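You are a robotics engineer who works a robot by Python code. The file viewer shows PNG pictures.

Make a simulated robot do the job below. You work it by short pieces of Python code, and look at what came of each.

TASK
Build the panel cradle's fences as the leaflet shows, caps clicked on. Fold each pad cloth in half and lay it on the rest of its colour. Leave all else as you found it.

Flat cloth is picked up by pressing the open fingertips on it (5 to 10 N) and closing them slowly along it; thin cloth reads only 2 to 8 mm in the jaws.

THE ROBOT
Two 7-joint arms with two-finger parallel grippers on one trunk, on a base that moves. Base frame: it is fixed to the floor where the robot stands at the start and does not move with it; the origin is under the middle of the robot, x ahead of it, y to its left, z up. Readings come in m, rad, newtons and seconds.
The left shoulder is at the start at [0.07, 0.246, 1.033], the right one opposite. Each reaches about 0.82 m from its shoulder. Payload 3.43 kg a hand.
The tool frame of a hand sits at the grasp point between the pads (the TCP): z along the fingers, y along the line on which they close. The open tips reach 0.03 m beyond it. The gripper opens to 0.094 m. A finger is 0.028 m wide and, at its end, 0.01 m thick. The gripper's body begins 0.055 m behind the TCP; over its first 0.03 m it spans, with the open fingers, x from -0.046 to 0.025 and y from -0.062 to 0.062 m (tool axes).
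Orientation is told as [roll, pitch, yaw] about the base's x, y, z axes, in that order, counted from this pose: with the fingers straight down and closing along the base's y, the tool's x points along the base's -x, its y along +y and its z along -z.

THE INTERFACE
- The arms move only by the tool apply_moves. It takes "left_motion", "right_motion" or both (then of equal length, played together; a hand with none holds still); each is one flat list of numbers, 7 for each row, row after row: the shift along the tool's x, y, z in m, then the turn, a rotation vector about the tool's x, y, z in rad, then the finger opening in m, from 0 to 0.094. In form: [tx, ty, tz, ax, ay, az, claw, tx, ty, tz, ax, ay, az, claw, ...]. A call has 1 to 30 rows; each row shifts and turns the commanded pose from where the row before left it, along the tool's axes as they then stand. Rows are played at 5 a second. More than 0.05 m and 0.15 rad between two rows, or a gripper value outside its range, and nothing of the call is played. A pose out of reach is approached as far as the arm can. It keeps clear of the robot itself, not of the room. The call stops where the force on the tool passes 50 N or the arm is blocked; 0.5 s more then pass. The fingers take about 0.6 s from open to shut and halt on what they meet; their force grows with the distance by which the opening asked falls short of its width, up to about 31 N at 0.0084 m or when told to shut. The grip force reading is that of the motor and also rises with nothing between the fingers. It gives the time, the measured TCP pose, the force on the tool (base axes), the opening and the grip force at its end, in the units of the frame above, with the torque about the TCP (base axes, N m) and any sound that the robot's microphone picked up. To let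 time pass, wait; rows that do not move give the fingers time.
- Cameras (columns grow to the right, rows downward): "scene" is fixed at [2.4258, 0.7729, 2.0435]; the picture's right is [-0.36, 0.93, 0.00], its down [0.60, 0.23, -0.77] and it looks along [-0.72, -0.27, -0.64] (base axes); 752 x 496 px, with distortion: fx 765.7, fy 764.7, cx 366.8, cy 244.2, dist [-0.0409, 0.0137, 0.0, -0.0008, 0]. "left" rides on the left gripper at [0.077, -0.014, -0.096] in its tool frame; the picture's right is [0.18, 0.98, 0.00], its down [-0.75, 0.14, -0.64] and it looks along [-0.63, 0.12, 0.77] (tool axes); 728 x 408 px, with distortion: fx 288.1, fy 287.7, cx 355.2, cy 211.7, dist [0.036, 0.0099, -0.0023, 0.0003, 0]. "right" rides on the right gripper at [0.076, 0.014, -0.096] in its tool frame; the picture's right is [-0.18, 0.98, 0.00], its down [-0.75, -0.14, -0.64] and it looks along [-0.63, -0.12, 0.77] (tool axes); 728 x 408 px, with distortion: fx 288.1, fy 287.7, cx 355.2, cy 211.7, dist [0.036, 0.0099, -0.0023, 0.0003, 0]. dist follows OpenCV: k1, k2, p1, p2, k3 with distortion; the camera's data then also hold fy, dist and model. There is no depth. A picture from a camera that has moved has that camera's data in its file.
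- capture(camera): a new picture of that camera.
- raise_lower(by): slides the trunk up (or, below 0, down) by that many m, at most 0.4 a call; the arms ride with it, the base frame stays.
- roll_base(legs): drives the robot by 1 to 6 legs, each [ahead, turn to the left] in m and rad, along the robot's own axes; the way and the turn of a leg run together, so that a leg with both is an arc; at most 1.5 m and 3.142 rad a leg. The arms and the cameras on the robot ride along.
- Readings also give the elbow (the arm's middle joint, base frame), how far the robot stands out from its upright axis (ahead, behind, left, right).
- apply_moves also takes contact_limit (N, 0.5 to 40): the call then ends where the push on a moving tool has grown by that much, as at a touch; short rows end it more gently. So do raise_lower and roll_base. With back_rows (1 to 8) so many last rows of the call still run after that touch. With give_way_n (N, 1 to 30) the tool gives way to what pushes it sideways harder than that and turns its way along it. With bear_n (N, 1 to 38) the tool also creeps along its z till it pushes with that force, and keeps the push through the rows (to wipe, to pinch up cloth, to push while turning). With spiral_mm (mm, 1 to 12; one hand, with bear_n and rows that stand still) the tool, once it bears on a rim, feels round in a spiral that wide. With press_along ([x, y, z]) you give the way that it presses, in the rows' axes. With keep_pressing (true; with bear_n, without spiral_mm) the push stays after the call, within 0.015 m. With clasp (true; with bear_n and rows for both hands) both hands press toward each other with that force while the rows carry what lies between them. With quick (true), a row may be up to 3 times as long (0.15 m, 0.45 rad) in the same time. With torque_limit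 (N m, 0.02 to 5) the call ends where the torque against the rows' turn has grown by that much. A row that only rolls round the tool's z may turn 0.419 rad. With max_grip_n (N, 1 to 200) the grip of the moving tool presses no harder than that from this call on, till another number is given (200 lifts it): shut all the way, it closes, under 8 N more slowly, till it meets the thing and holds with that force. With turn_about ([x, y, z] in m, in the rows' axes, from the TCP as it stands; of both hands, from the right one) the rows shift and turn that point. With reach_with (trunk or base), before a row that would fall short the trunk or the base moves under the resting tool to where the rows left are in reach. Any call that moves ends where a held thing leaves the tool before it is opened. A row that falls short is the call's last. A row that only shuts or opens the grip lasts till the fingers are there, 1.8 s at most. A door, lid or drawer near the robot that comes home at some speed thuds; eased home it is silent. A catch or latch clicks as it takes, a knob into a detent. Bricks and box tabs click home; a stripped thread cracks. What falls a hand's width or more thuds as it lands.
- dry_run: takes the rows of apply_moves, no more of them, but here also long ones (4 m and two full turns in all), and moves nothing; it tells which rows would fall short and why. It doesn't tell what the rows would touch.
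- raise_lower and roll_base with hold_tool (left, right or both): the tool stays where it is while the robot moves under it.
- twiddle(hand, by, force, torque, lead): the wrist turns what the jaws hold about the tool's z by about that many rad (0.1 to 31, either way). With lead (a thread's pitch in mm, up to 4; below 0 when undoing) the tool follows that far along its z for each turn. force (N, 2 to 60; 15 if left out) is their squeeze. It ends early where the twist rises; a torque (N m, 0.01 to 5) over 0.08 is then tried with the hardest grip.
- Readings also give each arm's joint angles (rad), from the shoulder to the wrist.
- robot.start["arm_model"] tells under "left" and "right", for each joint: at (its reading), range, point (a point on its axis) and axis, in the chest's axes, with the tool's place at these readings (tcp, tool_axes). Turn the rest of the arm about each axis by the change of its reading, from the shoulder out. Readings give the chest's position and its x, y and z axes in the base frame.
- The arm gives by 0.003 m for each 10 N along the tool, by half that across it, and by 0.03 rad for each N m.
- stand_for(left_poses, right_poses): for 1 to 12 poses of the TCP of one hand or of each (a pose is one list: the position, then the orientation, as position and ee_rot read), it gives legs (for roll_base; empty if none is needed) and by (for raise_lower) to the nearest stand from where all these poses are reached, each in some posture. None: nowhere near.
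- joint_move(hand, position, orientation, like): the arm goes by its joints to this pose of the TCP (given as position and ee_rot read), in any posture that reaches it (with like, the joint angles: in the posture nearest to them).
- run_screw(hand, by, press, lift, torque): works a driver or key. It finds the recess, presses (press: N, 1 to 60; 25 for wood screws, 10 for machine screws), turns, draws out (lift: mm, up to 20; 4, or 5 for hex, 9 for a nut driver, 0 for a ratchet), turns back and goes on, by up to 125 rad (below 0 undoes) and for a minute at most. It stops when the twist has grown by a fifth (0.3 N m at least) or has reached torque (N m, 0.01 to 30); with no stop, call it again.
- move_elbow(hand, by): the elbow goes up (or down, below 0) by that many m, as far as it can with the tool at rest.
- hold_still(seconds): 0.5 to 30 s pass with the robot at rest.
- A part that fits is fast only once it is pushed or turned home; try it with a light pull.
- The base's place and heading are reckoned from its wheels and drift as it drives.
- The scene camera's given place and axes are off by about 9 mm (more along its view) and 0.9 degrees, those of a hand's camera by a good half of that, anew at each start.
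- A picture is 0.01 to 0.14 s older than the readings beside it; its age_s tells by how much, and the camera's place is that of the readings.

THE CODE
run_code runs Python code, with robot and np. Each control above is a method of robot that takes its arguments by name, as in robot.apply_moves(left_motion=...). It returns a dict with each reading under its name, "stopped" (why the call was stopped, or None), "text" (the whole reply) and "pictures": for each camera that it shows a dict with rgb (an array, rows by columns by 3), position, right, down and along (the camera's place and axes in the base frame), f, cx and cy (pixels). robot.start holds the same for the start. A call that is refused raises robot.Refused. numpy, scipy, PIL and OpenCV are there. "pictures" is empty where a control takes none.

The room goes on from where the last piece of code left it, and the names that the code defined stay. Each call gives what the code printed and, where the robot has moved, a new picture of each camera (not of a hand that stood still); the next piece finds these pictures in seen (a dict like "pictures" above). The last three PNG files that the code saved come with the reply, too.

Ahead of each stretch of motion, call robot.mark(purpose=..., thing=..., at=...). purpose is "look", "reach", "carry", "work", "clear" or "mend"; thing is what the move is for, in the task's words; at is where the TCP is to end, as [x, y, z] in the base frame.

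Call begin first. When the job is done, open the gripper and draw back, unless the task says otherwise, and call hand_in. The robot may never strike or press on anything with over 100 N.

Request:
begin()

```text
The code runs in /workdir/runs/start0.
time: 0.0
left_position: [0.4369, 0.5438, 0.9238]
left_ee_rot: [-0.002, 0.0, 0.0]
left_ft_force: [0.0, 0.0, 0.0]
left_torque: [0.0, 0.0, 0.0]
left_opening: 0.0941
left_grasp_force: 0.1
left_joint angles: [2.602, 0.197, -0.724, 1.595, 0.586, -1.208, -0.52]
left_elbow: [0.233, 0.322, 1.262]
right_position: [0.3899, -0.2451, 0.9237]
right_ee_rot: [-0.003, 0.004, 0.0]
right_ft_force: [0.0, 0.0, 0.0]
right_torque: [0.0, 0.0, 0.0]
right_opening: 0.0941
right_grasp_force: 0.2
right_joint angles: [2.688, 1.028, 0.627, 2.229, 1.532, 1.635, -2.735]
right_elbow: [0.164, -0.485, 1.171]
trunk travel left (down, up): [-0.613, 0.227]
robot x, y, heading: [0.0028, 0.0035, -0.002]
stands out: [0.49, 0.27, 0.61, 0.56]
chest position: [0.0001, 0.0, 1.0334]
chest axes: [[1.0, 0.0, -0.0001], [0.0, 1.0, 0.0], [0.0001, 0.0, 1.0]]
at 0 s; pictures: scene, right, left
```

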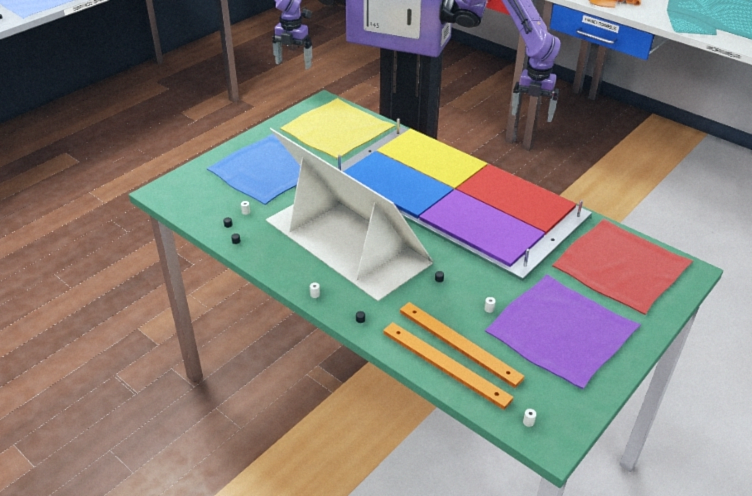

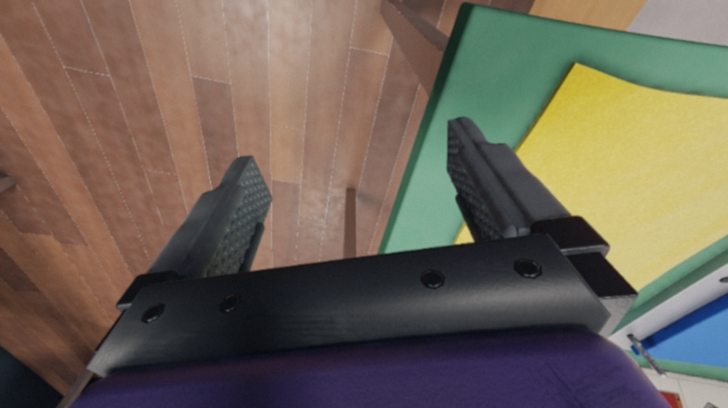

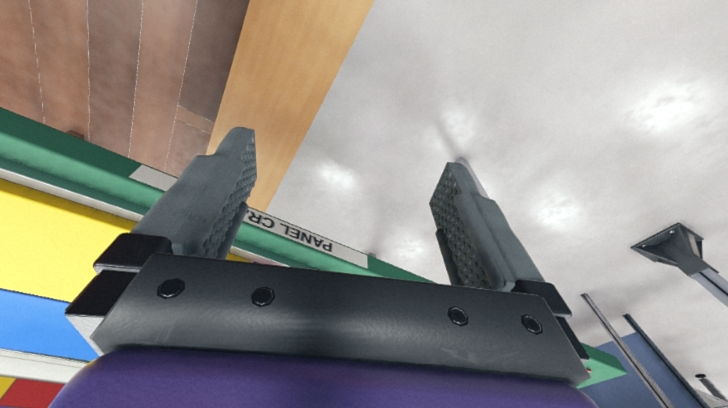

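```python
import cv2, os
from PIL import Image
print(robot.start.keys())
P=robot.start['pictures']
for k,v in P.items():
    print(k,{a:(b if a!='rgb' else b.shape) for a,b in v.items()})
print(robot.start['arm_model'])
def up(rgb,box,s,name):
    x0,y0,x1,y1=box
    im=cv2.resize(rgb[y0:y1,x0:x1],None,fx=s,fy=s,interpolation=cv2.INTER_CUBIC)
    Image.fromarray(im).save(name)
up(P['scene']['rgb'],(120,70,440,320),4,'a.png')
up(P['scene']['rgb'],(360,150,730,450),4,'b.png')
print(os.getcwd(), os.listdir('.'))
```

```text
dict_keys(['stopped', 'text', 'time', 'left_position', 'left_ee_rot', 'left_ft_force', 'left_torque', 'left_opening', 'left_grasp_force', 'left_joint angles', 'left_elbow', 'right_position', 'right_ee_rot', 'right_ft_force', 'right_torque', 'right_opening', 'right_grasp_force', 'right_joint angles', 'right_elbow', 'trunk travel left (down, up)', 'robot x, y, heading', 'stands out', 'chest position', 'chest axes', 'pictures', 'arm_model'])
scene {'position': array([2.4258, 0.7729, 2.0435]), 'right': array([-0.3578,  0.9338,  0.    ]), 'down': array([ 0.5978,  0.2291, -0.7682]), 'along': array([-0.7173, -0.2749, -0.6402]), 'f': 765.7, 'cx': 366.8, 'cy': 244.2, 'fy': 764.7, 'dist': array([-0.0409,  0.0137,  0.    , -0.0008,  0.    ]), 'model': 'radial', 'age_s': 0.073, 'rgb': (496, 752, 3)}
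right {'position': array([ 0.3134, -0.2304,  1.0192]), 'right': array([ 0.1837,  0.983 , -0.0046]), 'down': array([ 0.7568, -0.1384,  0.6388]), 'along': array([ 0.6273, -0.1209, -0.7693]), 'f': 288.1, 'cx': 355.2, 'cy': 211.7, 'fy': 287.7, 'dist': array([ 0.036 ,  0.0099, -0.0023,  0.0003,  0.    ]), 'model': 'radial', 'age_s': 0.04, 'rgb': (408, 728, 3)}
left {'position': array([0.3604, 0.5289, 1.0194]), 'right': array([-0.1854,  0.9827, -0.0021]), 'down': array([0.7537, 0.1435, 0.6414]), 'along': array([ 0.6305,  0.1173, -0.7672]), 'f': 288.1, 'cx': 355.2, 'cy': 211.7, 'fy': 287.7, 'dist': array([ 0.036 ,  0.0099, -0.0023,  0.0003,  0.    ]), 'model': 'radial', 'age_s': 0.045, 'rgb': (408, 728, 3)}
{'left': {'at': [2.60229, 0.19792, -0.72361, 1.59541, 0.58626, -1.20812, -0.52046], 'range': [[-1.15192, 2.96706], [-0.40143, 2.56563], [-2.56563, 2.56563], [0.03491, 2.51327], [-2.86234, 2.86234], [-2.86234, 2.86234], [-3.00197, 3.00197]], 'point': [[0.0699, 0.177, 0.0001], [0.0699, 0.2462, 0.0001], [0.1136, 0.2633, 0.0732], [0.2327, 0.3224, 0.229], [0.3084, 0.3977, 0.1982], [0.4366, 0.5442, 0.0806], [0.4366, 0.5441, 0.0256]], 'axis': [[0.0, -1.0, 0.0], [-0.8581, 0.0, 0.5134], [-0.5034, -0.1966, -0.8414], [-0.6438, 0.7348, 0.2135], [-0.5637, -0.6442, 0.5171], [0.4304, -0.7504, 0.5017], [-0.0005, 0.0017, 1.0]], 'slides': [False, False, False, False, False, False, False], 'tcp': [0.4367, 0.5439, -0.1094], 'tool_axes': [[-1.0, -0.0001, -0.0005], [-0.0001, 1.0, -0.0017], [0.0005, -0.0017, -1.0]]}, 'right': {'at': [2.68816, 1.02852, 0.62657, 2.22966, 1.5324, 1.6345, -2.73528], 'range': [[-1.15192, 2.96706], [-0.40143, 2.56563], [-2.56563, 2.56563], [0.03491, 2.51327], [-2.86234, 2.86234], [-2.86234, 2.86234], [-3.00197, 3.00197]], 'point': [[0.0699, -0.1771, 0.0001], [0.0699, -0.2463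, 0.0001], [0.0895, -0.3207, 0.0404], [0.1634, -0.4854, 0.1372], [0.2514, -0.4182, 0.1277], [0.3904, -0.2445, 0.0805], [0.3902, -0.2447, 0.0255]], 'axis': [[0.0, -1.0, 0.0], [0.899, 0.0, -0.438], [0.226, -0.8566, 0.4639], [-0.2232, 0.418, 0.8806], [0.6114, 0.7637, -0.2075], [-0.3438, 0.7939, -0.5016], [-0.004, -0.0035, -1.0]], 'slides': [False, False, False, False, False, False, False], 'tcp': [0.3897, -0.2452, -0.1095], 'tool_axes': [[-1.0, 0.0006, 0.004], [0.0006, 1.0, -0.0035], [-0.004, -0.0035, -1.0]]}}
/workdir/runs/start0 ['now.json', '.link', '.new', 'a.png', '.mark', '.shown', 'printed.txt', 'pics', 'b.png']
at 0 s; pictures: a.png, b.png
```

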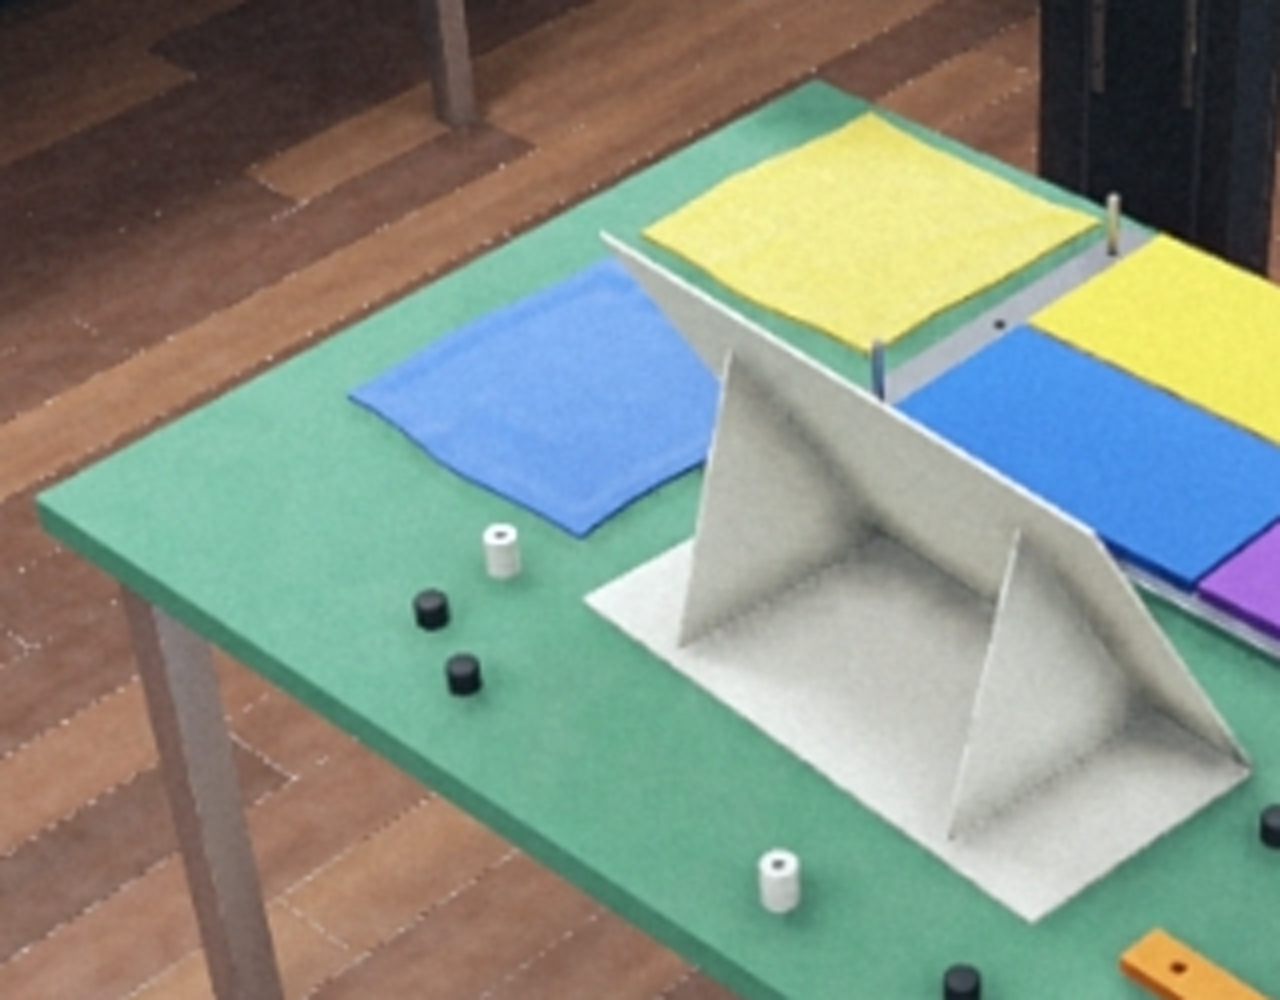

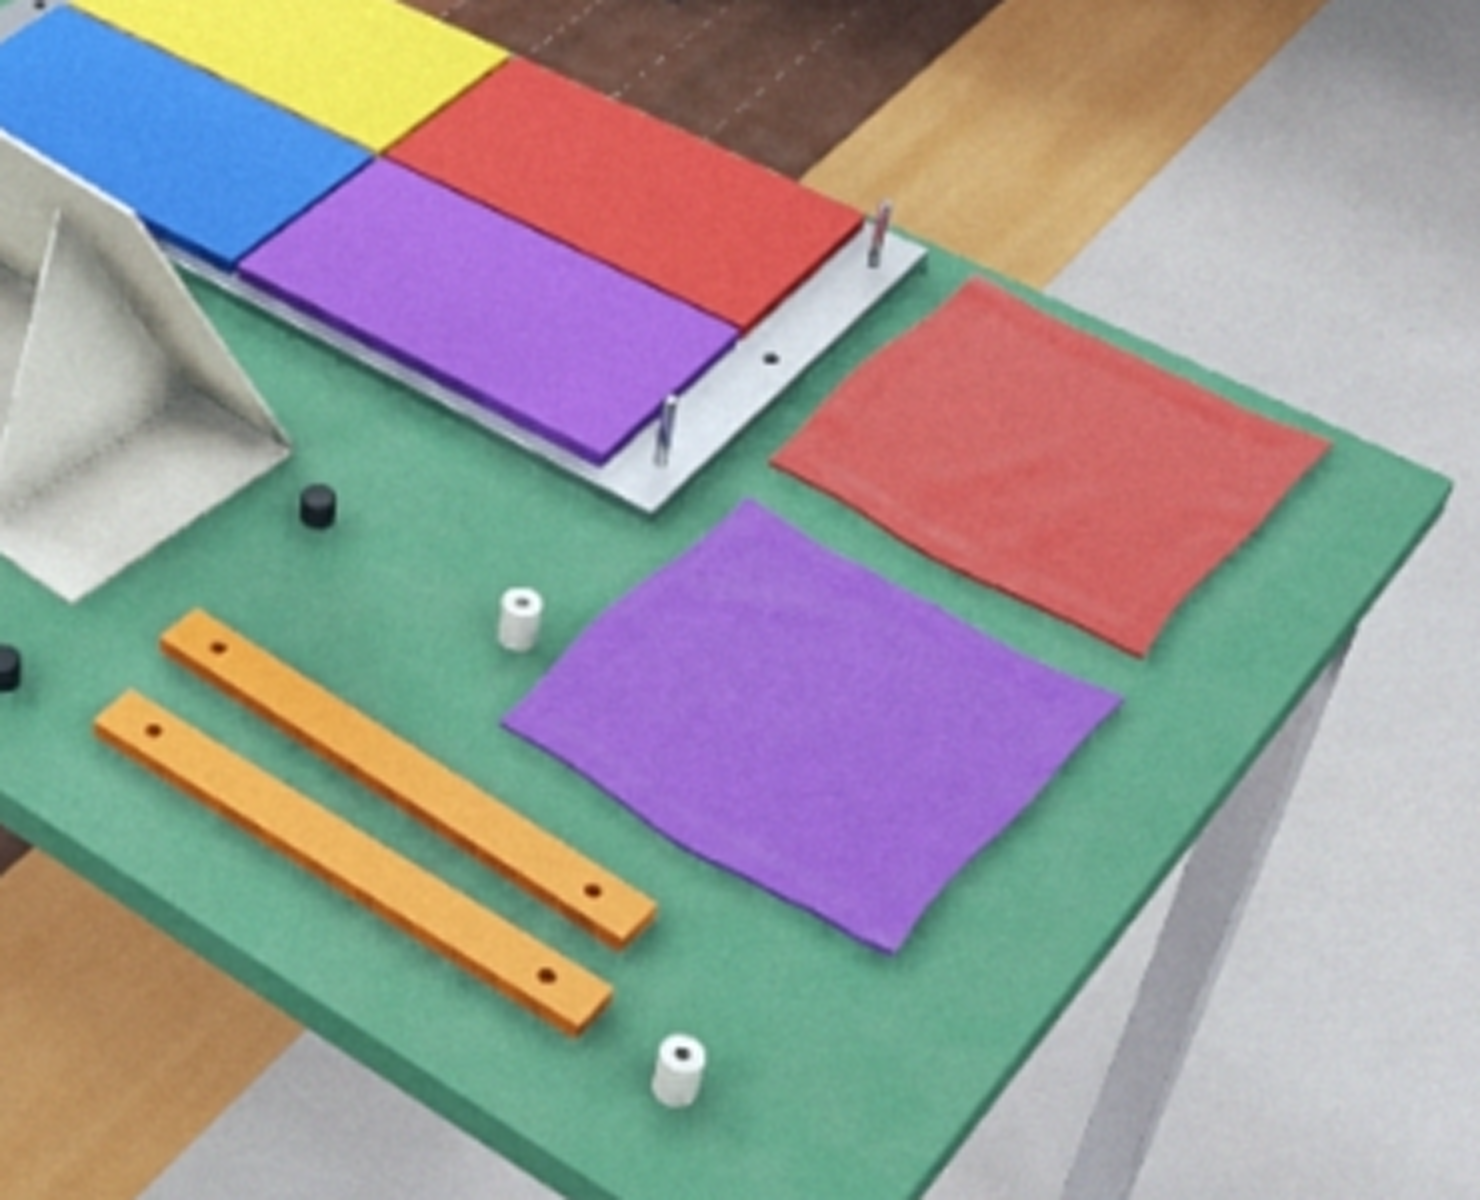

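```python
from scipy.spatial.transform import Rotation as Rot
np.set_printoptions(precision=4,suppress=True,linewidth=160)
def Kof(c): return np.array([[c['f'],0,c['cx']],[0,c['fy'],c['cy']],[0,0,1.]])
def Rof(c): return np.array([c['right'],c['down'],c['along']]).T
def ray(c,uv):
    p=cv2.undistortPoints(np.array([[uv]],float),Kof(c),np.array(c['dist'],float))[0,0]
    d=Rof(c)@np.array([p[0],p[1],1.]); return np.array(c['position']),d/np.linalg.norm(d)
def onz(c,uv,z):
    o,d=ray(c,uv); return o+d*(z-o[2])/d[2]
def proj(c,X):
    X=np.atleast_2d(np.array(X,float)); Y=(X-c['position'])@Rof(c)
    p,_=cv2.projectPoints(Y,np.zeros(3),np.zeros(3),Kof(c),np.array(c['dist'],float)); return p[:,0]
def tri(obs):
    A=np.zeros((3,3));b=np.zeros(3);rs=[]
    for c,uv in obs:
        o,d=ray(c,uv);M=np.eye(3)-np.outer(d,d);A+=M;b+=M@o;rs.append((o,M))
    X=np.linalg.solve(A,b); return X,[round(float(np.linalg.norm(M@(X-o))),4) for o,M in rs]
S0=P['scene'];R0=P['right'];L0=P['left']
A_=lambda u,v:(120+(u+.5)/4-.5,70+(v+.5)/4-.5)
B_=lambda u,v:(360+(u+.5)/4-.5,150+(v+.5)/4-.5)
print('table corner',tri([(S0,A_(816,80)),(R0,(472,4))]))
print('yellow corner',tri([(S0,A_(873,112)),(R0,(576,63))]))
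up(R0['rgb'],(364,0,728,408),3,'a.png')
up(L0['rgb'],(0,80,400,408),3,'b.png')
up(L0['rgb'],(500,200,728,408),4,'c.png')
```

```text
table corner (array([ 0.3445, -0.1733,  0.8129]), [0.0048, 0.0048])
yellow corner (array([ 0.3861, -0.1075,  0.817 ]), [0.0021, 0.0021])
at 0 s; pictures: a.png, b.png, c.png
```

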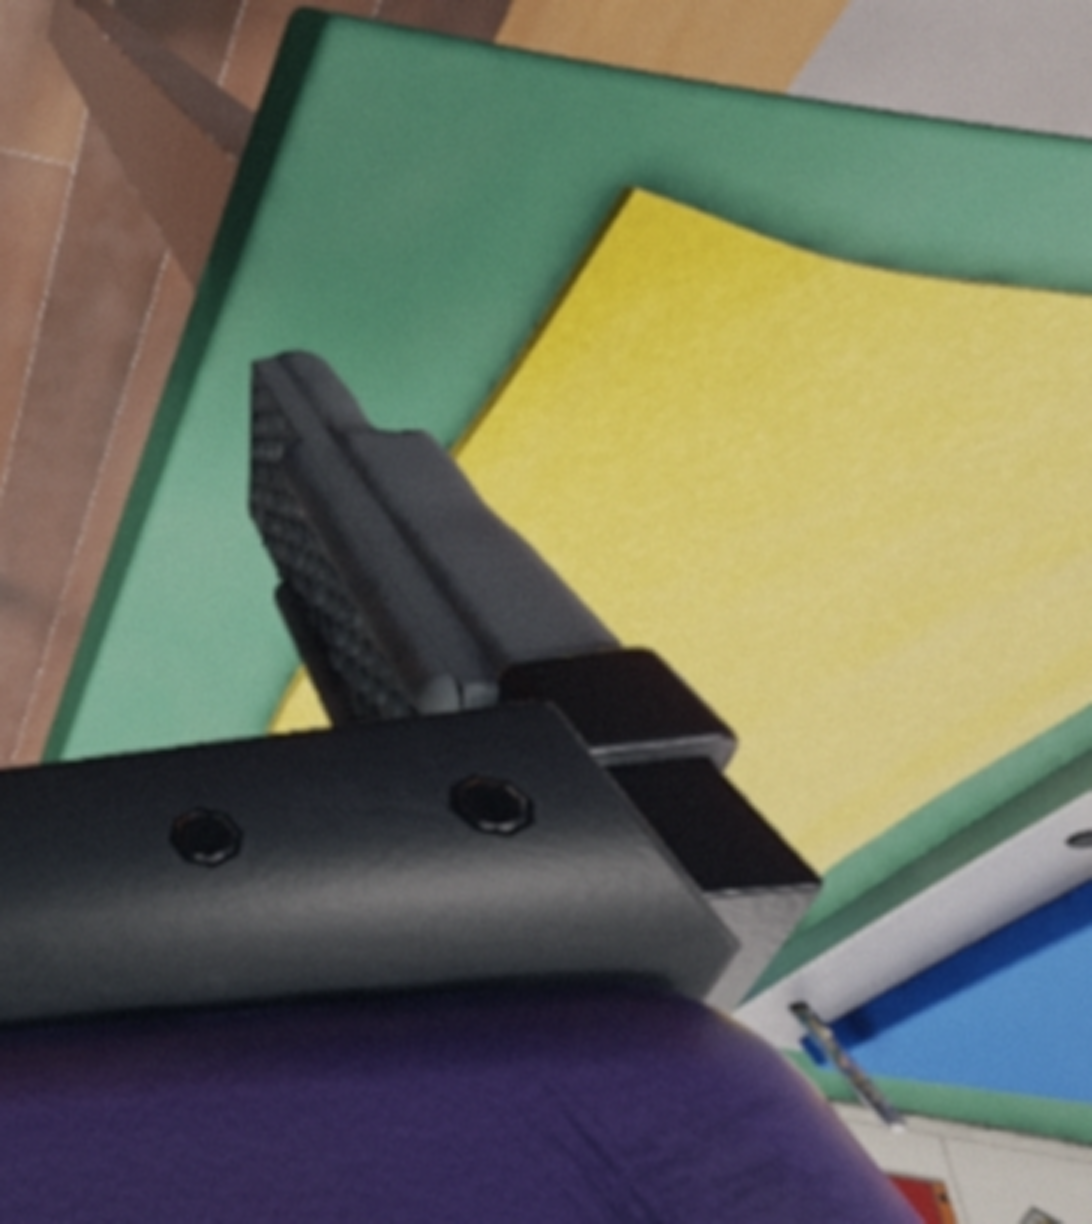

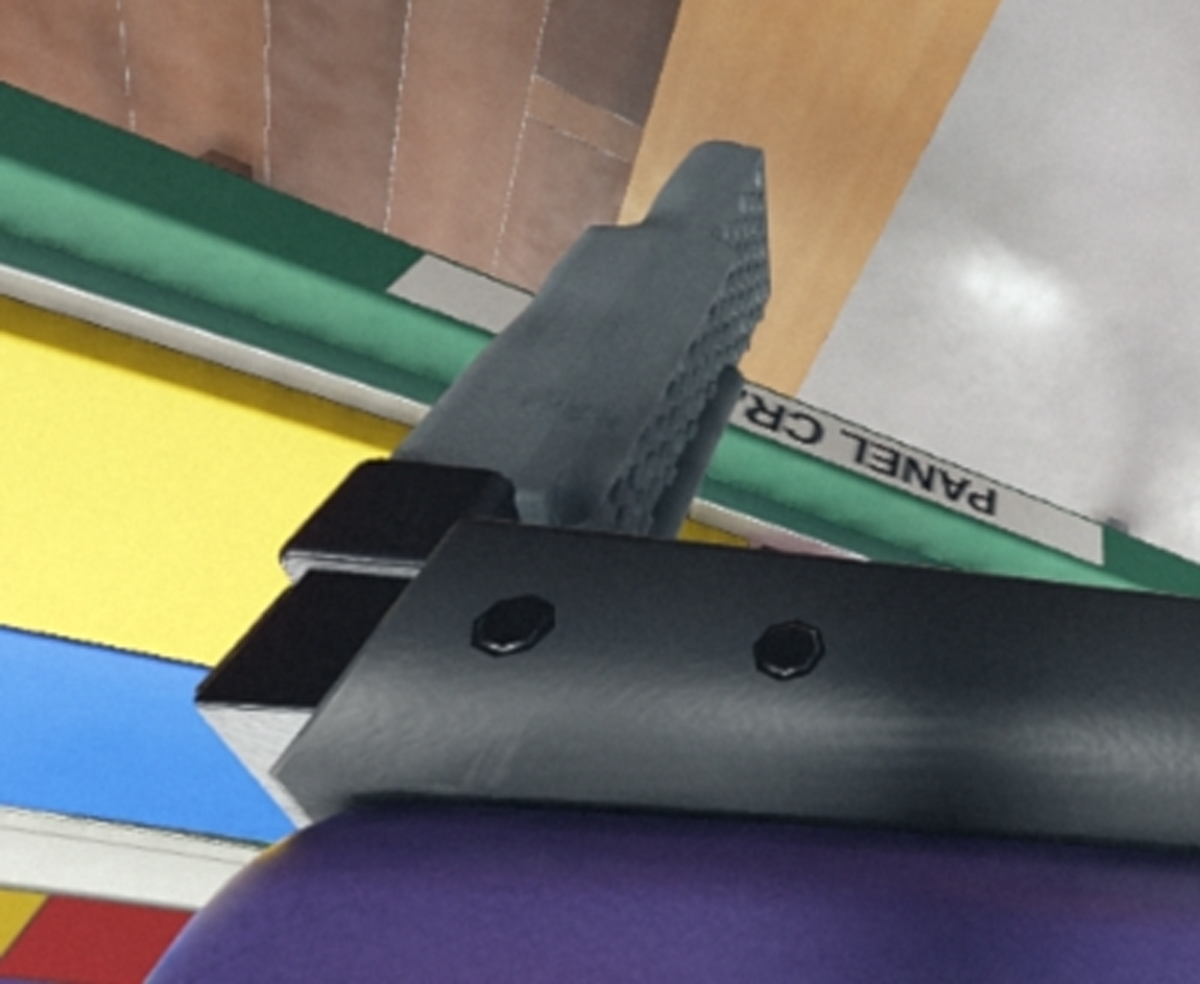

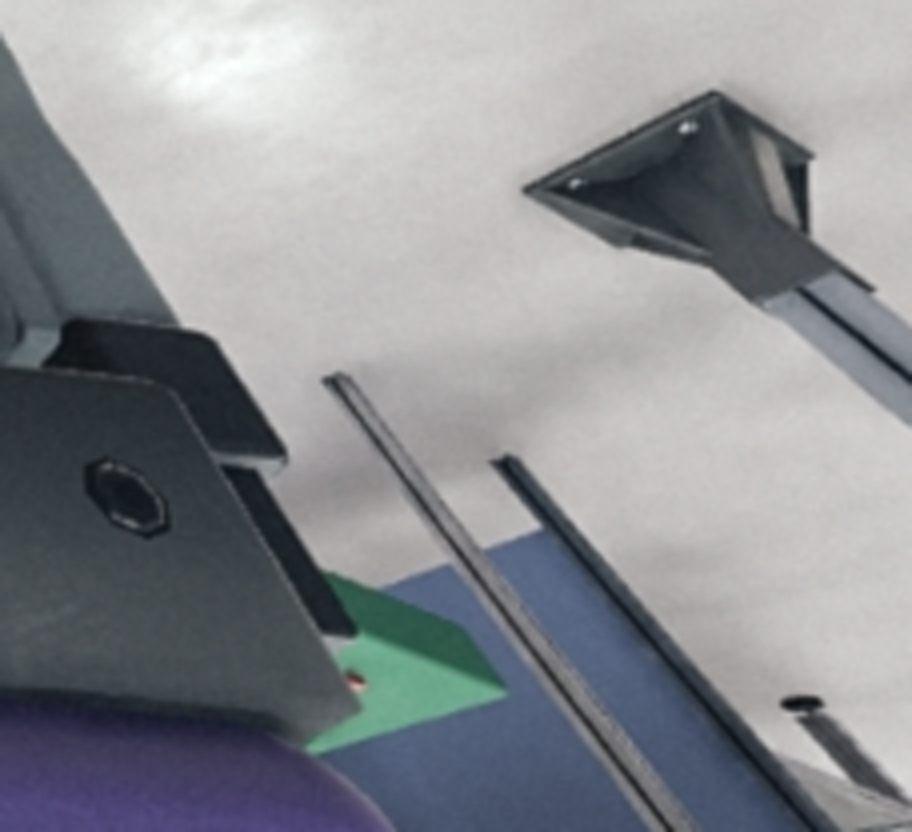

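```python
ZT=0.815
def topview(c,x0,x1,y0,y1,z,res,name=None,grid=0.1,rgb=None):
    # picture: up = +x, left = +y
    xs=np.arange(x1,x0,-res); ys=np.arange(y1,y0,-res)
    X,Y=np.meshgrid(xs,ys,indexing='ij')
    W=np.stack([X,Y,np.full_like(X,z)],-1).reshape(-1,3)
    Q=(W-c['position'])@Rof(c)
    ok=Q[:,2]>1e-3
    a=Q[:,0]/np.where(ok,Q[:,2],1);b=Q[:,1]/np.where(ok,Q[:,2],1);r2=a*a+b*b
    k1,k2,p1,p2,k3=c['dist'];rad=1+k1*r2+k2*r2*r2
    u=c['f']*(a*rad+2*p1*a*b+p2*(r2+2*a*a))+c['cx'];v=c['fy']*(b*rad+p1*(r2+2*b*b)+2*p2*a*b)+c['cy']
    u[~ok]=-9;v[~ok]=-9
    im=cv2.remap(c['rgb'] if rgb is None else rgb,u.reshape(X.shape).astype('f4'),v.reshape(X.shape).astype('f4'),cv2.INTER_CUBIC)
    im=np.ascontiguousarray(im)
    if grid:
        for gx in np.arange(np.ceil(x0/grid)*grid,x1,grid):
            r=int(round((x1-gx)/res));cv2.line(im,(0,r),(12,r),(255,255,255),1);cv2.putText(im,'%.2f'%gx,(14,r+4),0,0.4,(255,255,255),1)
            for gy in np.arange(np.ceil(y0/grid)*grid,y1,grid):
                q=int(round((y1-gy)/res));cv2.drawMarker(im,(q,r),(0,0,0),0,5,1)
        for gy in np.arange(np.ceil(y0/grid)*grid,y1,grid):
            q=int(round((y1-gy)/res));cv2.line(im,(q,0),(q,12),(255,255,255),1);cv2.putText(im,'%.2f'%gy,(q-15,24),0,0.4,(255,255,255),1)
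    if name: Image.fromarray(im).save(name)
    return im
topview(S0,0.25,1.5,-0.3,1.25,ZT,0.0012,'a.png')
for n,p in dict(t1=A_(816,80),t2=A_(38,498),t3=B_(1452,484),t4=(560,480)).items(): print(n,onz(S0,p,ZT))
print(tri([(S0,B_(1452,484)),(L0,(500+507/4,200+692/4))]))
```

```text
t1 [ 0.352  -0.1751  0.815 ]
t2 [ 1.0818 -0.4369  0.815 ]
t3 [0.8338 1.0882 0.815 ]
t4 [1.5552 0.8198 0.815 ]
(array([0.8135, 1.0917, 0.7983]), [0.001, 0.001])
at 0 s; pictures: a.png
```

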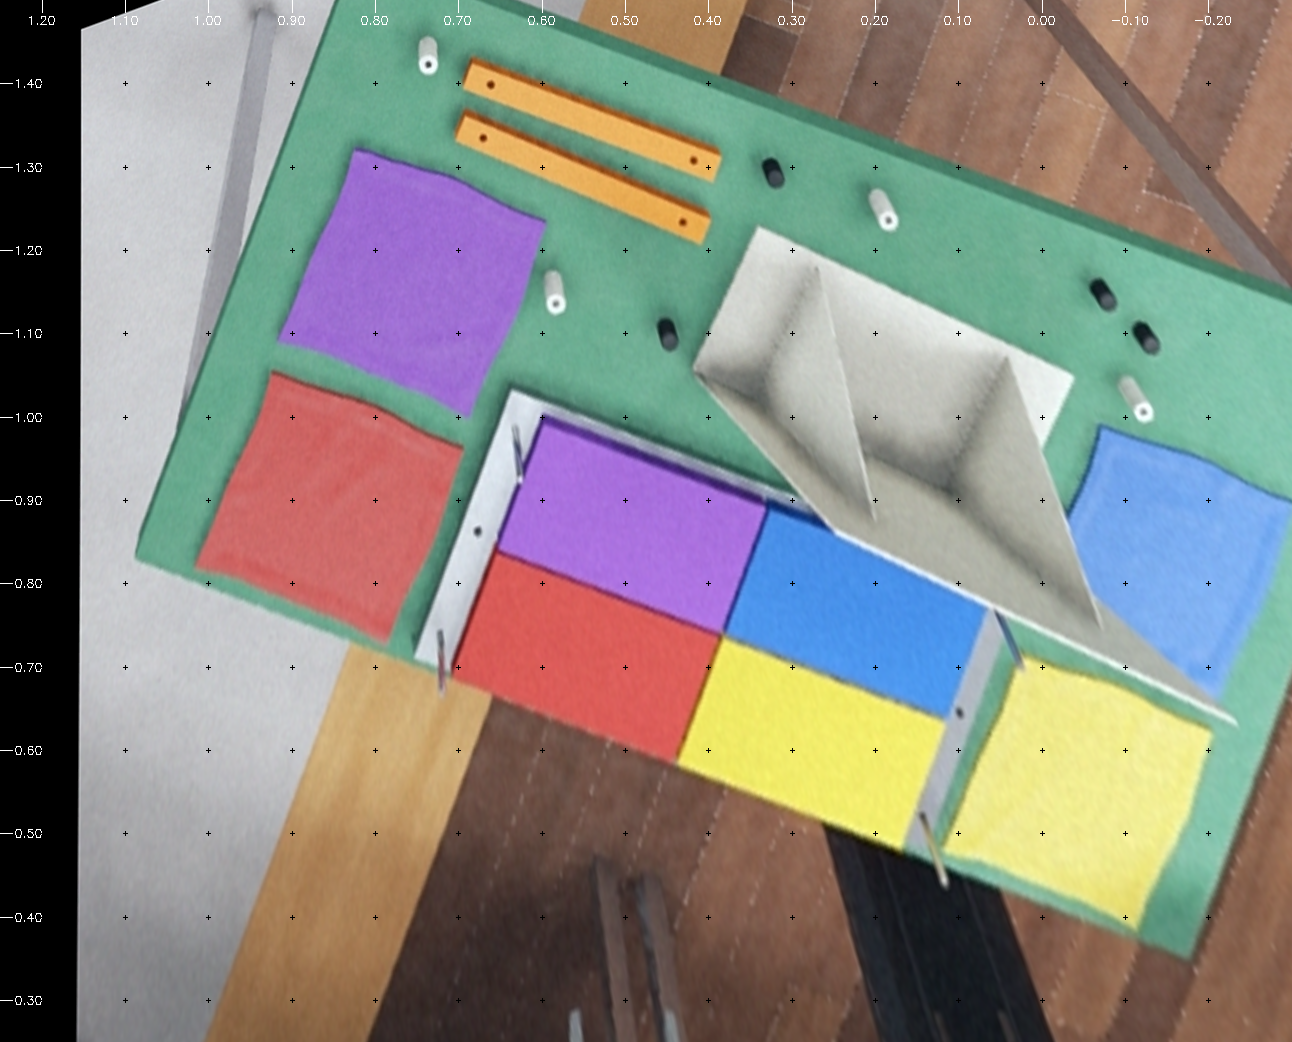

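```python
for n,p in dict(post1=(631,247),post2=(679,223),post3=(703,239),leg1=(583,294),leg2=(625,315),foot=(700,376),tleg=(372,256),tleg2=(76,134)).items(): print(n,onz(L0,p,0))
for n,p in dict(legA=(197,381),legB=(627,468),b1=(235,99),b2=(159,61),b3=(516,143),b4=(533,144),b5=(585,98),b6=(594,99)).items(): print(n,onz(S0,p,0))
for n,p in dict(rleg=(351,188),rleg2=(385,8),x=(5,180)).items(): print(n,onz(R0,p,0))
a=topview(S0,-2.2,2.6,-2.2,2.8,0,0.005,None,0.5)
b=topview(L0,-2.2,2.6,-2.2,2.8,0,0.005,None,0.5)
c=topview(R0,-2.2,2.6,-2.2,2.8,0,0.005,None,0.5)
Image.fromarray(a).save('a.png');Image.fromarray(b).save('b.png');Image.fromarray(c).save('c.png')
```

```text
post1 [1.1707 2.0609 0.    ]
post2 [0.9946 2.1326 0.    ]
post3 [1.0626 2.3159 0.    ]
leg1 [1.5692 2.1087 0.    ]
leg2 [1.7132 2.4891 0.    ]
foot [2.3344 3.6005 0.    ]
tleg [1.4823 0.8288 0.    ]
tleg2 [ 1.0281 -0.3843  0.    ]
legA [ 1.0324 -0.3865  0.    ]
legB [0.8617 1.0389 0.    ]
b1 [-0.7568 -1.211   0.    ]
b2 [-1.0018 -1.8509  0.    ]
b3 [-0.8639  0.3066  0.    ]
b4 [-0.8854  0.3876  0.    ]
b5 [-1.4519  0.5598  0.    ]
b6 [-1.4588  0.6074  0.    ]
rleg [ 1.0108 -0.384   0.    ]
rleg2 [ 0.4169 -0.1682  0.    ]
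x [ 0.7332 -1.7438  0.    ]
at 0 s; pictures: a.png, b.png, c.png
```

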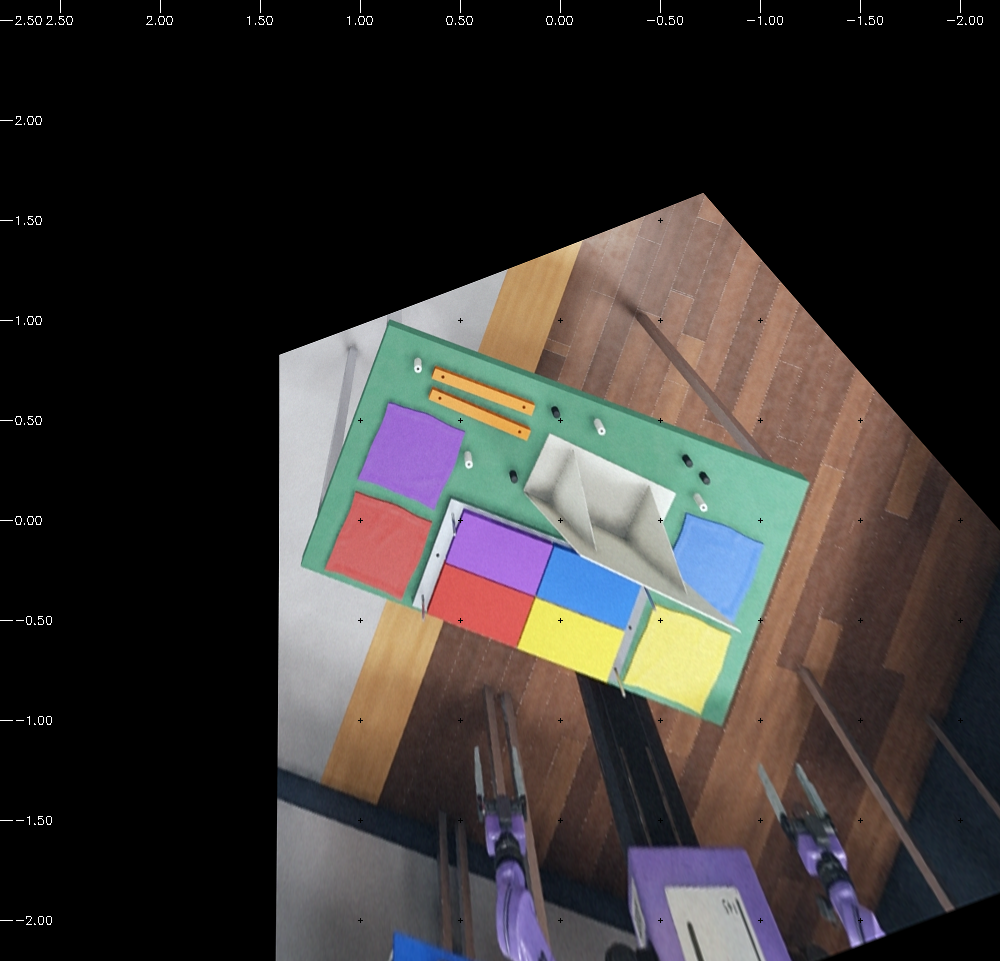

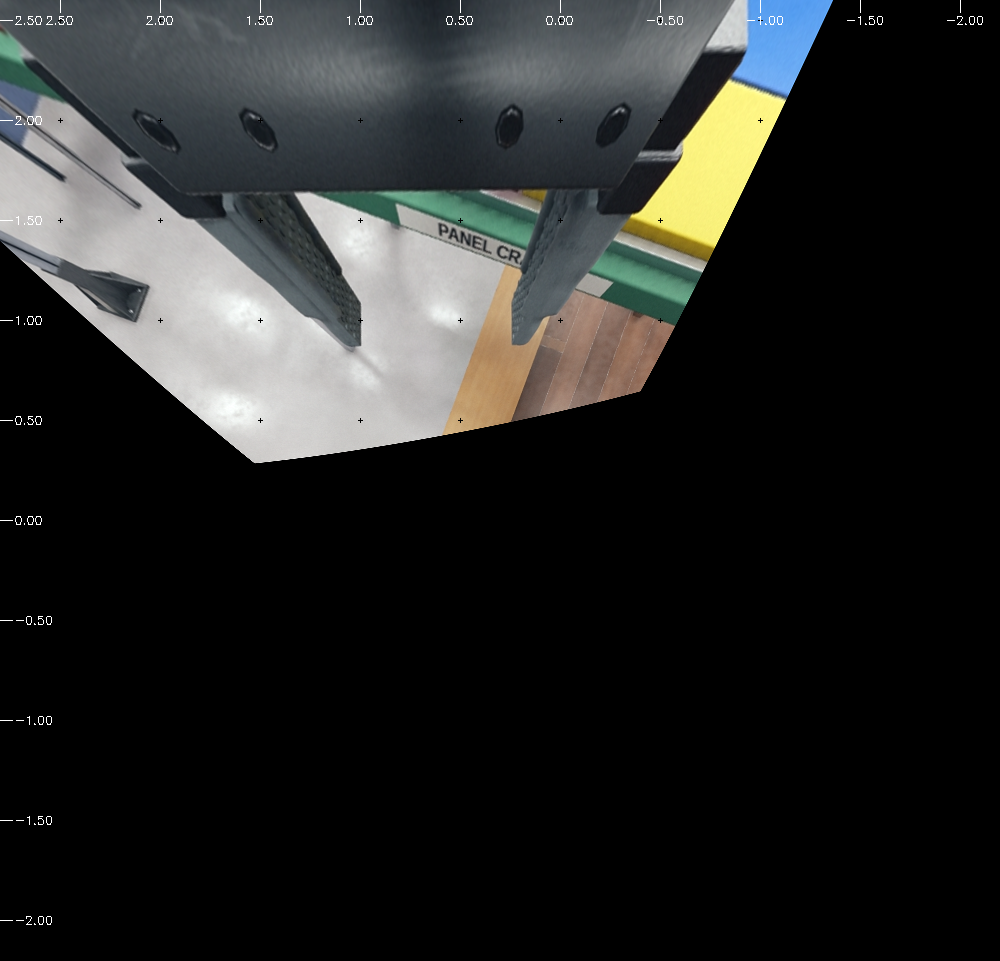

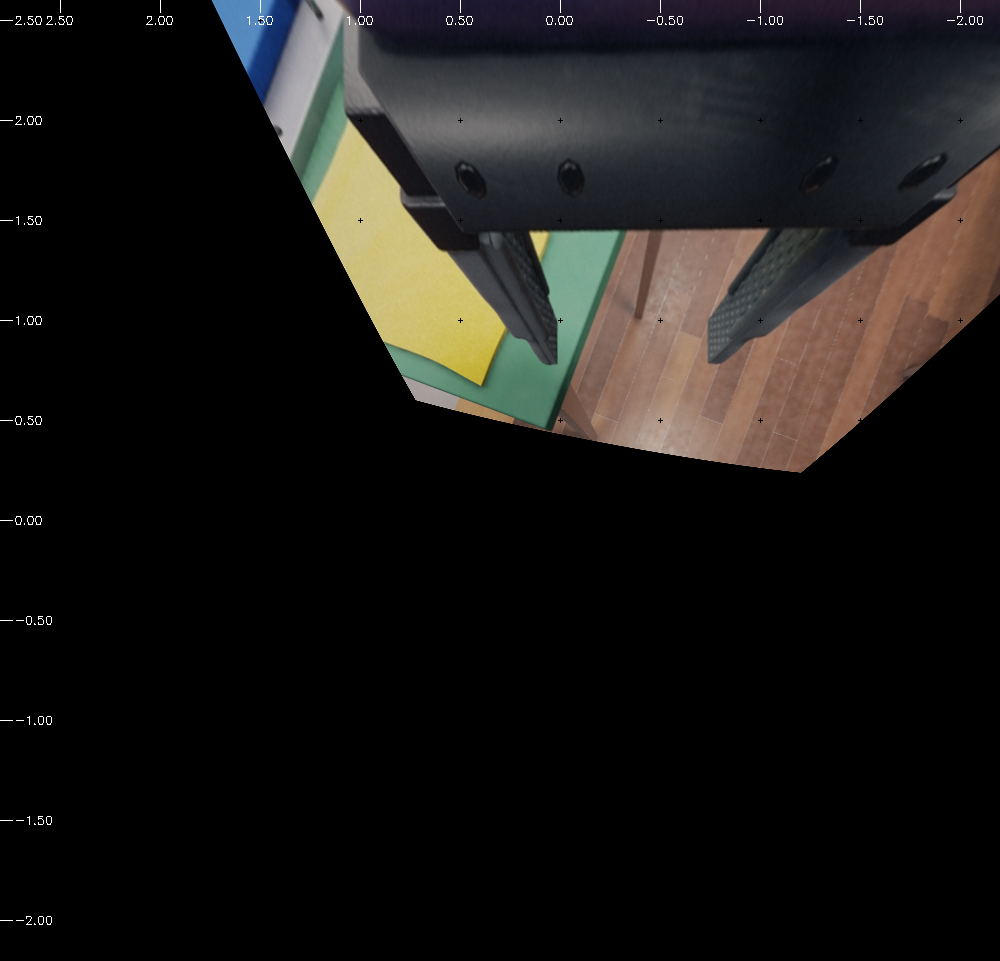

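```python
ZT=0.808
R00=np.diag([-1.,1,-1])
def Rm(rpy): return Rot.from_euler('xyz',rpy).as_matrix()@R00
def rpy_of(R): return Rot.from_matrix(R@R00).as_euler('xyz')
bl=onz(S0,A_(1250,770),ZT);bb=onz(S0,A_(1032,920),ZT);br=onz(S0,A_(585,600),ZT)
ev=(bb-br)/np.linalg.norm(bb-br);print(bl,bb,br,ev,np.linalg.norm(bb-br),np.linalg.norm(bb-bl))
o,d=ray(S0,A_(1093,530));tl=o+d*((bl-o)@ev)/(d@ev)
o,d=ray(S0,A_(602,233));tr=o+d*((br-o)@ev)/(d@ev)
brf=bl+(br-bb)
print(tl,tr,brf,np.linalg.norm(tl-bl))
LEAF=np.array([tl,tr,brf,bl])
st=dict(robot.start)
CAMT={}
for h in ('left','right'):
    c=P[h];R=Rm(st[h+'_ee_rot']);p=np.array(st[h+'_position'])
    CAMT[h]=(R.T@(c['position']-p),R.T@Rof(c));print(CAMT[h])
def camat(h,p,R):
    c=dict(P[h]);t,Q=CAMT[h];W=R@Q
    c.update(position=np.array(p)+R@t,right=W[:,0],down=W[:,1],along=W[:,2]);return c
ims=[]
for p,r in [((0.70,0.42,1.10),(0,-0.75,-0.55)),((0.74,0.38,1.10),(0,-0.7,-0.55))]:
    c=camat('left',p,Rm(r));im=L0['rgb'].copy();q=proj(c,LEAF);print(c['position'],q)
    cv2.polylines(im,[q.astype('i4')],True,(255,0,0),2);ims.append(im)
Image.fromarray(np.vstack(ims)).save('a.png')
```

```text
[1.0484 0.4166 0.808 ] [1.2203 0.3378 0.808 ] [ 1.0421 -0.0409  0.808 ] [0.4258 0.9048 0.    ] 0.418469817134569 0.18908305560897748
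[1.1795 0.3549 1.0661] [ 1.0052 -0.0235  1.0696] [0.8702 0.038  0.808 ] 0.29596063119850763
(array([ 0.0765, -0.0151, -0.0956]), array([[ 0.1854, -0.7537, -0.6305],
       [ 0.9827,  0.1422,  0.1188],
       [ 0.0001, -0.6417,  0.767 ]]))
(array([ 0.0769,  0.0144, -0.0952]), array([[-0.1837, -0.7542, -0.6304],
       [ 0.983 , -0.1403, -0.1186],
       [ 0.0009, -0.6414,  0.7671]]))
[0.5889 0.4704 1.1178] [[422.4488 232.9675]
 [217.7998 208.3887]
 [203.7392  34.2176]
 [461.5803  70.9906]]
[0.6297 0.4299 1.1238] [[439.005  243.1669]
 [213.2227 217.4662]
 [200.5858  25.2709]
 [483.1479  63.9098]]
at 0 s; pictures: a.png
```

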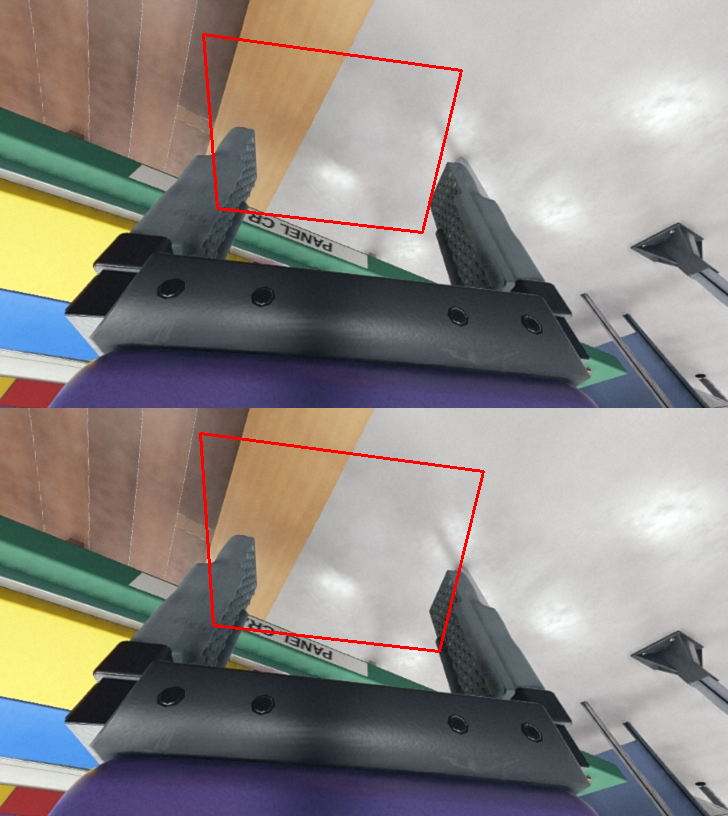

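```python
from scipy.spatial.transform import Slerp
def upd(r):
    for k,v in r.items():
        if k not in('pictures',): st[k]=v
    return r
def pose(h): return np.array(st[h+'_position'],float),Rm(st[h+'_ee_rot'])
GRIP={'left':0.094,'right':0.094}
def rows_from(p0,R0_,poses,claws):
    out=[];p,R=p0,R0_
    for (q,Q),c in zip(poses,claws):
        out+= list(R.T@(q-p))+list(Rot.from_matrix(R.T@Q).as_rotvec())+[float(c)]
        p,R=q,Q
    return [float(x) for x in out]
def path(p0,R0_,wps,step=0.04,astep=0.12,n=None,ease=True,rnd=0.03):
    # wps: list of (p,R); corners are rounded; returns poses
    ps=[np.array(p0,float)]+[np.array(w[0],float) for w in wps];Rs=[R0_]+[w[1] for w in wps]
    L=[0.]
    for i in range(1,len(ps)):
        a=np.linalg.norm(Rot.from_matrix(Rs[i-1].T@Rs[i]).as_rotvec())
        L.append(L[-1]+max(np.linalg.norm(ps[i]-ps[i-1])/step,a/astep,1e-3))
    L=np.array(L);sl=Slerp(L,Rot.from_matrix(Rs));ps=np.array(ps)
    T=L[-1]
    if n is None: n=int(np.ceil(T+(1.0 if (ease and T>2) else 0)-1e-6))
    n=max(n,1)
    w=np.ones(n)
    if ease and n>=4: w[0]=w[-1]=0.5
    s=np.minimum(np.cumsum(w)/w.sum()*T,T)
    f=lambda t:np.array([np.interp(t,L,ps[:,k]) for k in range(3)])
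    out=[]
    for t in s:
        hw=min(rnd/step,t,T-t)
        q=np.mean([f(x) for x in np.linspace(t-hw,t+hw,7)],0)
        out.append((q,sl([t]).as_matrix()[0]))
    return out
def brief(r,hs=('left','right')):
    print('t',r.get('time'),'stopped:',r['stopped'])
    for h in hs:
        if h+'_position' in r:
            print(' ',h,np.array(r[h+'_position']),np.array(r[h+'_ee_rot']),'F',r.get(h+'_ft_force'),'T',r.get(h+'_torque'),'open',r.get(h+'_opening'),'gf',r.get(h+'_grasp_force'))
    known=('time','left_','right_','trunk','robot x','stands','chest')
    for l in r['text'].split('\n'):
        if l.strip() and not l.startswith(known): print('  >',l)
def mk(h,wps,claw=None,n=None,cl=(0,1),**kw):
    p,R=pose(h);ps=path(p,R,wps,n=n,**kw);m=len(ps)
    c0=GRIP[h];c1=c0 if claw is None else claw
    cs=[c1 if (i+1)/m>cl[0] else c0 for i in range(m)]
    return rows_from(p,R,ps,cs),c1
def go(h,wps,claw=None,opts={},quiet=False,**kw):
    rows,c=mk(h,wps,claw,**kw)
    for i in range(0,len(rows),210):
        r=upd(robot.apply_moves(**{h+'_motion':rows[i:i+210]},**opts))
        if r['stopped']:break
    GRIP[h]=c
    if not quiet: brief(r,(h,))
    return r
def dry(h,wps,**kw):
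    rows,c=mk(h,wps,**kw);r=robot.dry_run(**{h+'_motion':rows[:210]});print(len(rows)//7,'rows;',r['text']);return r
pl=np.array([0.75,0.375,1.10]);Rl=Rm((0,-0.66,-0.55))
print(proj(camat('left',pl,Rl),LEAF))
r=dry('left',[(pl,Rl)]);print(r.keys())
```

```text
[[440.3337 251.1251]
 [208.6596 225.931 ]
 [198.4599  32.2638]
 [482.0068  69.7933]]
11 rows; left hand would fall short: row 10, 11 (row 10: the arm is stretched; short by 0.017 m and 0.035 rad; the last pose is in reach with the trunk moved by 0.1 m; with reach_with the robot looks for a place from which the rows are in reach)
dict_keys(['stopped', 'text', 'left hand would fall short', 'pictures'])
at 0 s; pictures: scene
```

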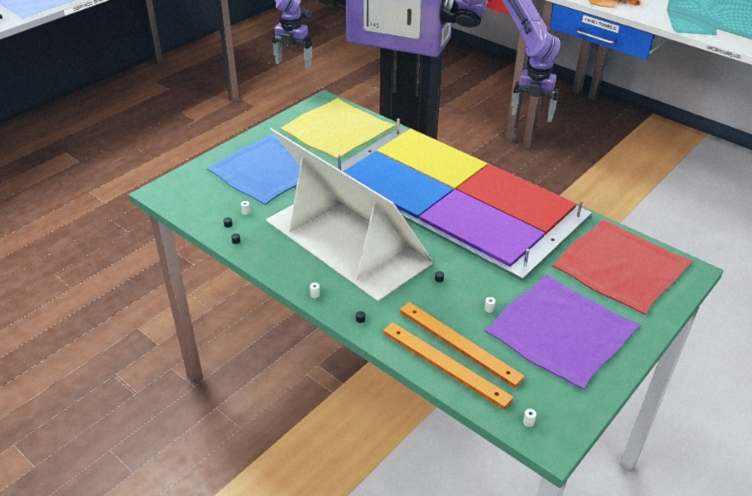

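```python
pl=np.array([0.72,0.385,1.09]);Rl=Rm((0,-0.70,-0.53))
r=dry('left',[(pl,Rl)])
if 'left hand would fall short' not in r:
    robot.mark(purpose='look',thing='leaflet',at=list(pl))
    r=go('left',[(pl,Rl)])
    print(r['pictures'].keys())
```

```text
11 rows; every row is in reach
t 2.9 stopped: None
  left [0.7195 0.385  1.0904] [ 0.004 -0.7   -0.532] F [1.1, 0.4, -1.7] T [-0.14, -0.05, -0.05] open 0.0941 gf 0.2
  > left joints allow a turn about the tool's z of: [2.618, -3.491]
dict_keys([])
at 3 s; pictures: scene, left
```

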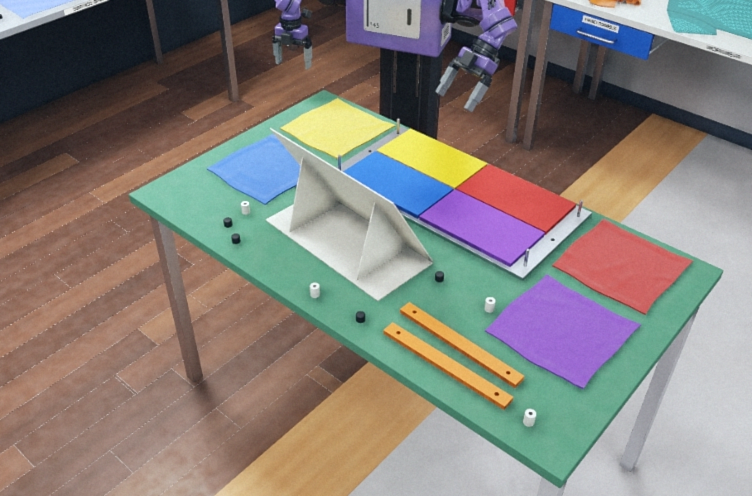

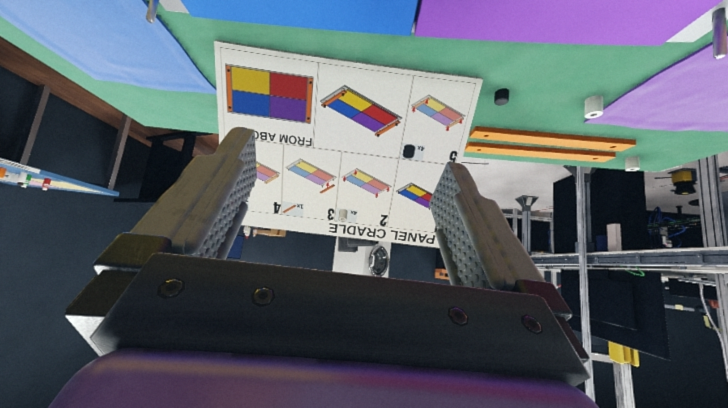

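```python
def cap(cam,n=1):
    cs=[robot.capture(camera=cam)['pictures'][cam] for i in range(n)]
    c=dict(cs[-1]);c['rgb']=np.clip(np.mean([x['rgb'].astype('f4') for x in cs],0)+.5,0,255).astype('u1');return c
L1=cap('left',6)
def planeview(c,o,ex,ey,w,h,res):
    xs=np.arange(0,w,res);ys=np.arange(0,h,res);X,Y=np.meshgrid(xs,ys)
    W=o+X[...,None]*ex+Y[...,None]*ey
    q=proj(c,W.reshape(-1,3)).reshape(X.shape+(2,)).astype('f4')
    return cv2.remap(c['rgb'],q[...,0],q[...,1],cv2.INTER_LANCZOS4)
ex=-ev;ey=(bl-tl)/np.linalg.norm(bl-tl)
im=planeview(L1,tl-0.02*ex-0.02*ey,ex,ey,0.46,0.34,0.0003)
g=cv2.GaussianBlur(im,(0,0),5);im=cv2.addWeighted(im,1.8,g,-0.8,0)
Image.fromarray(im).save('a.png')
Image.fromarray(cv2.resize(L1['rgb'][::-1,::-1],None,fx=2,fy=2,interpolation=cv2.INTER_CUBIC)).save('b.png')
```

```text
at 3 s; pictures: a.png, b.png
```

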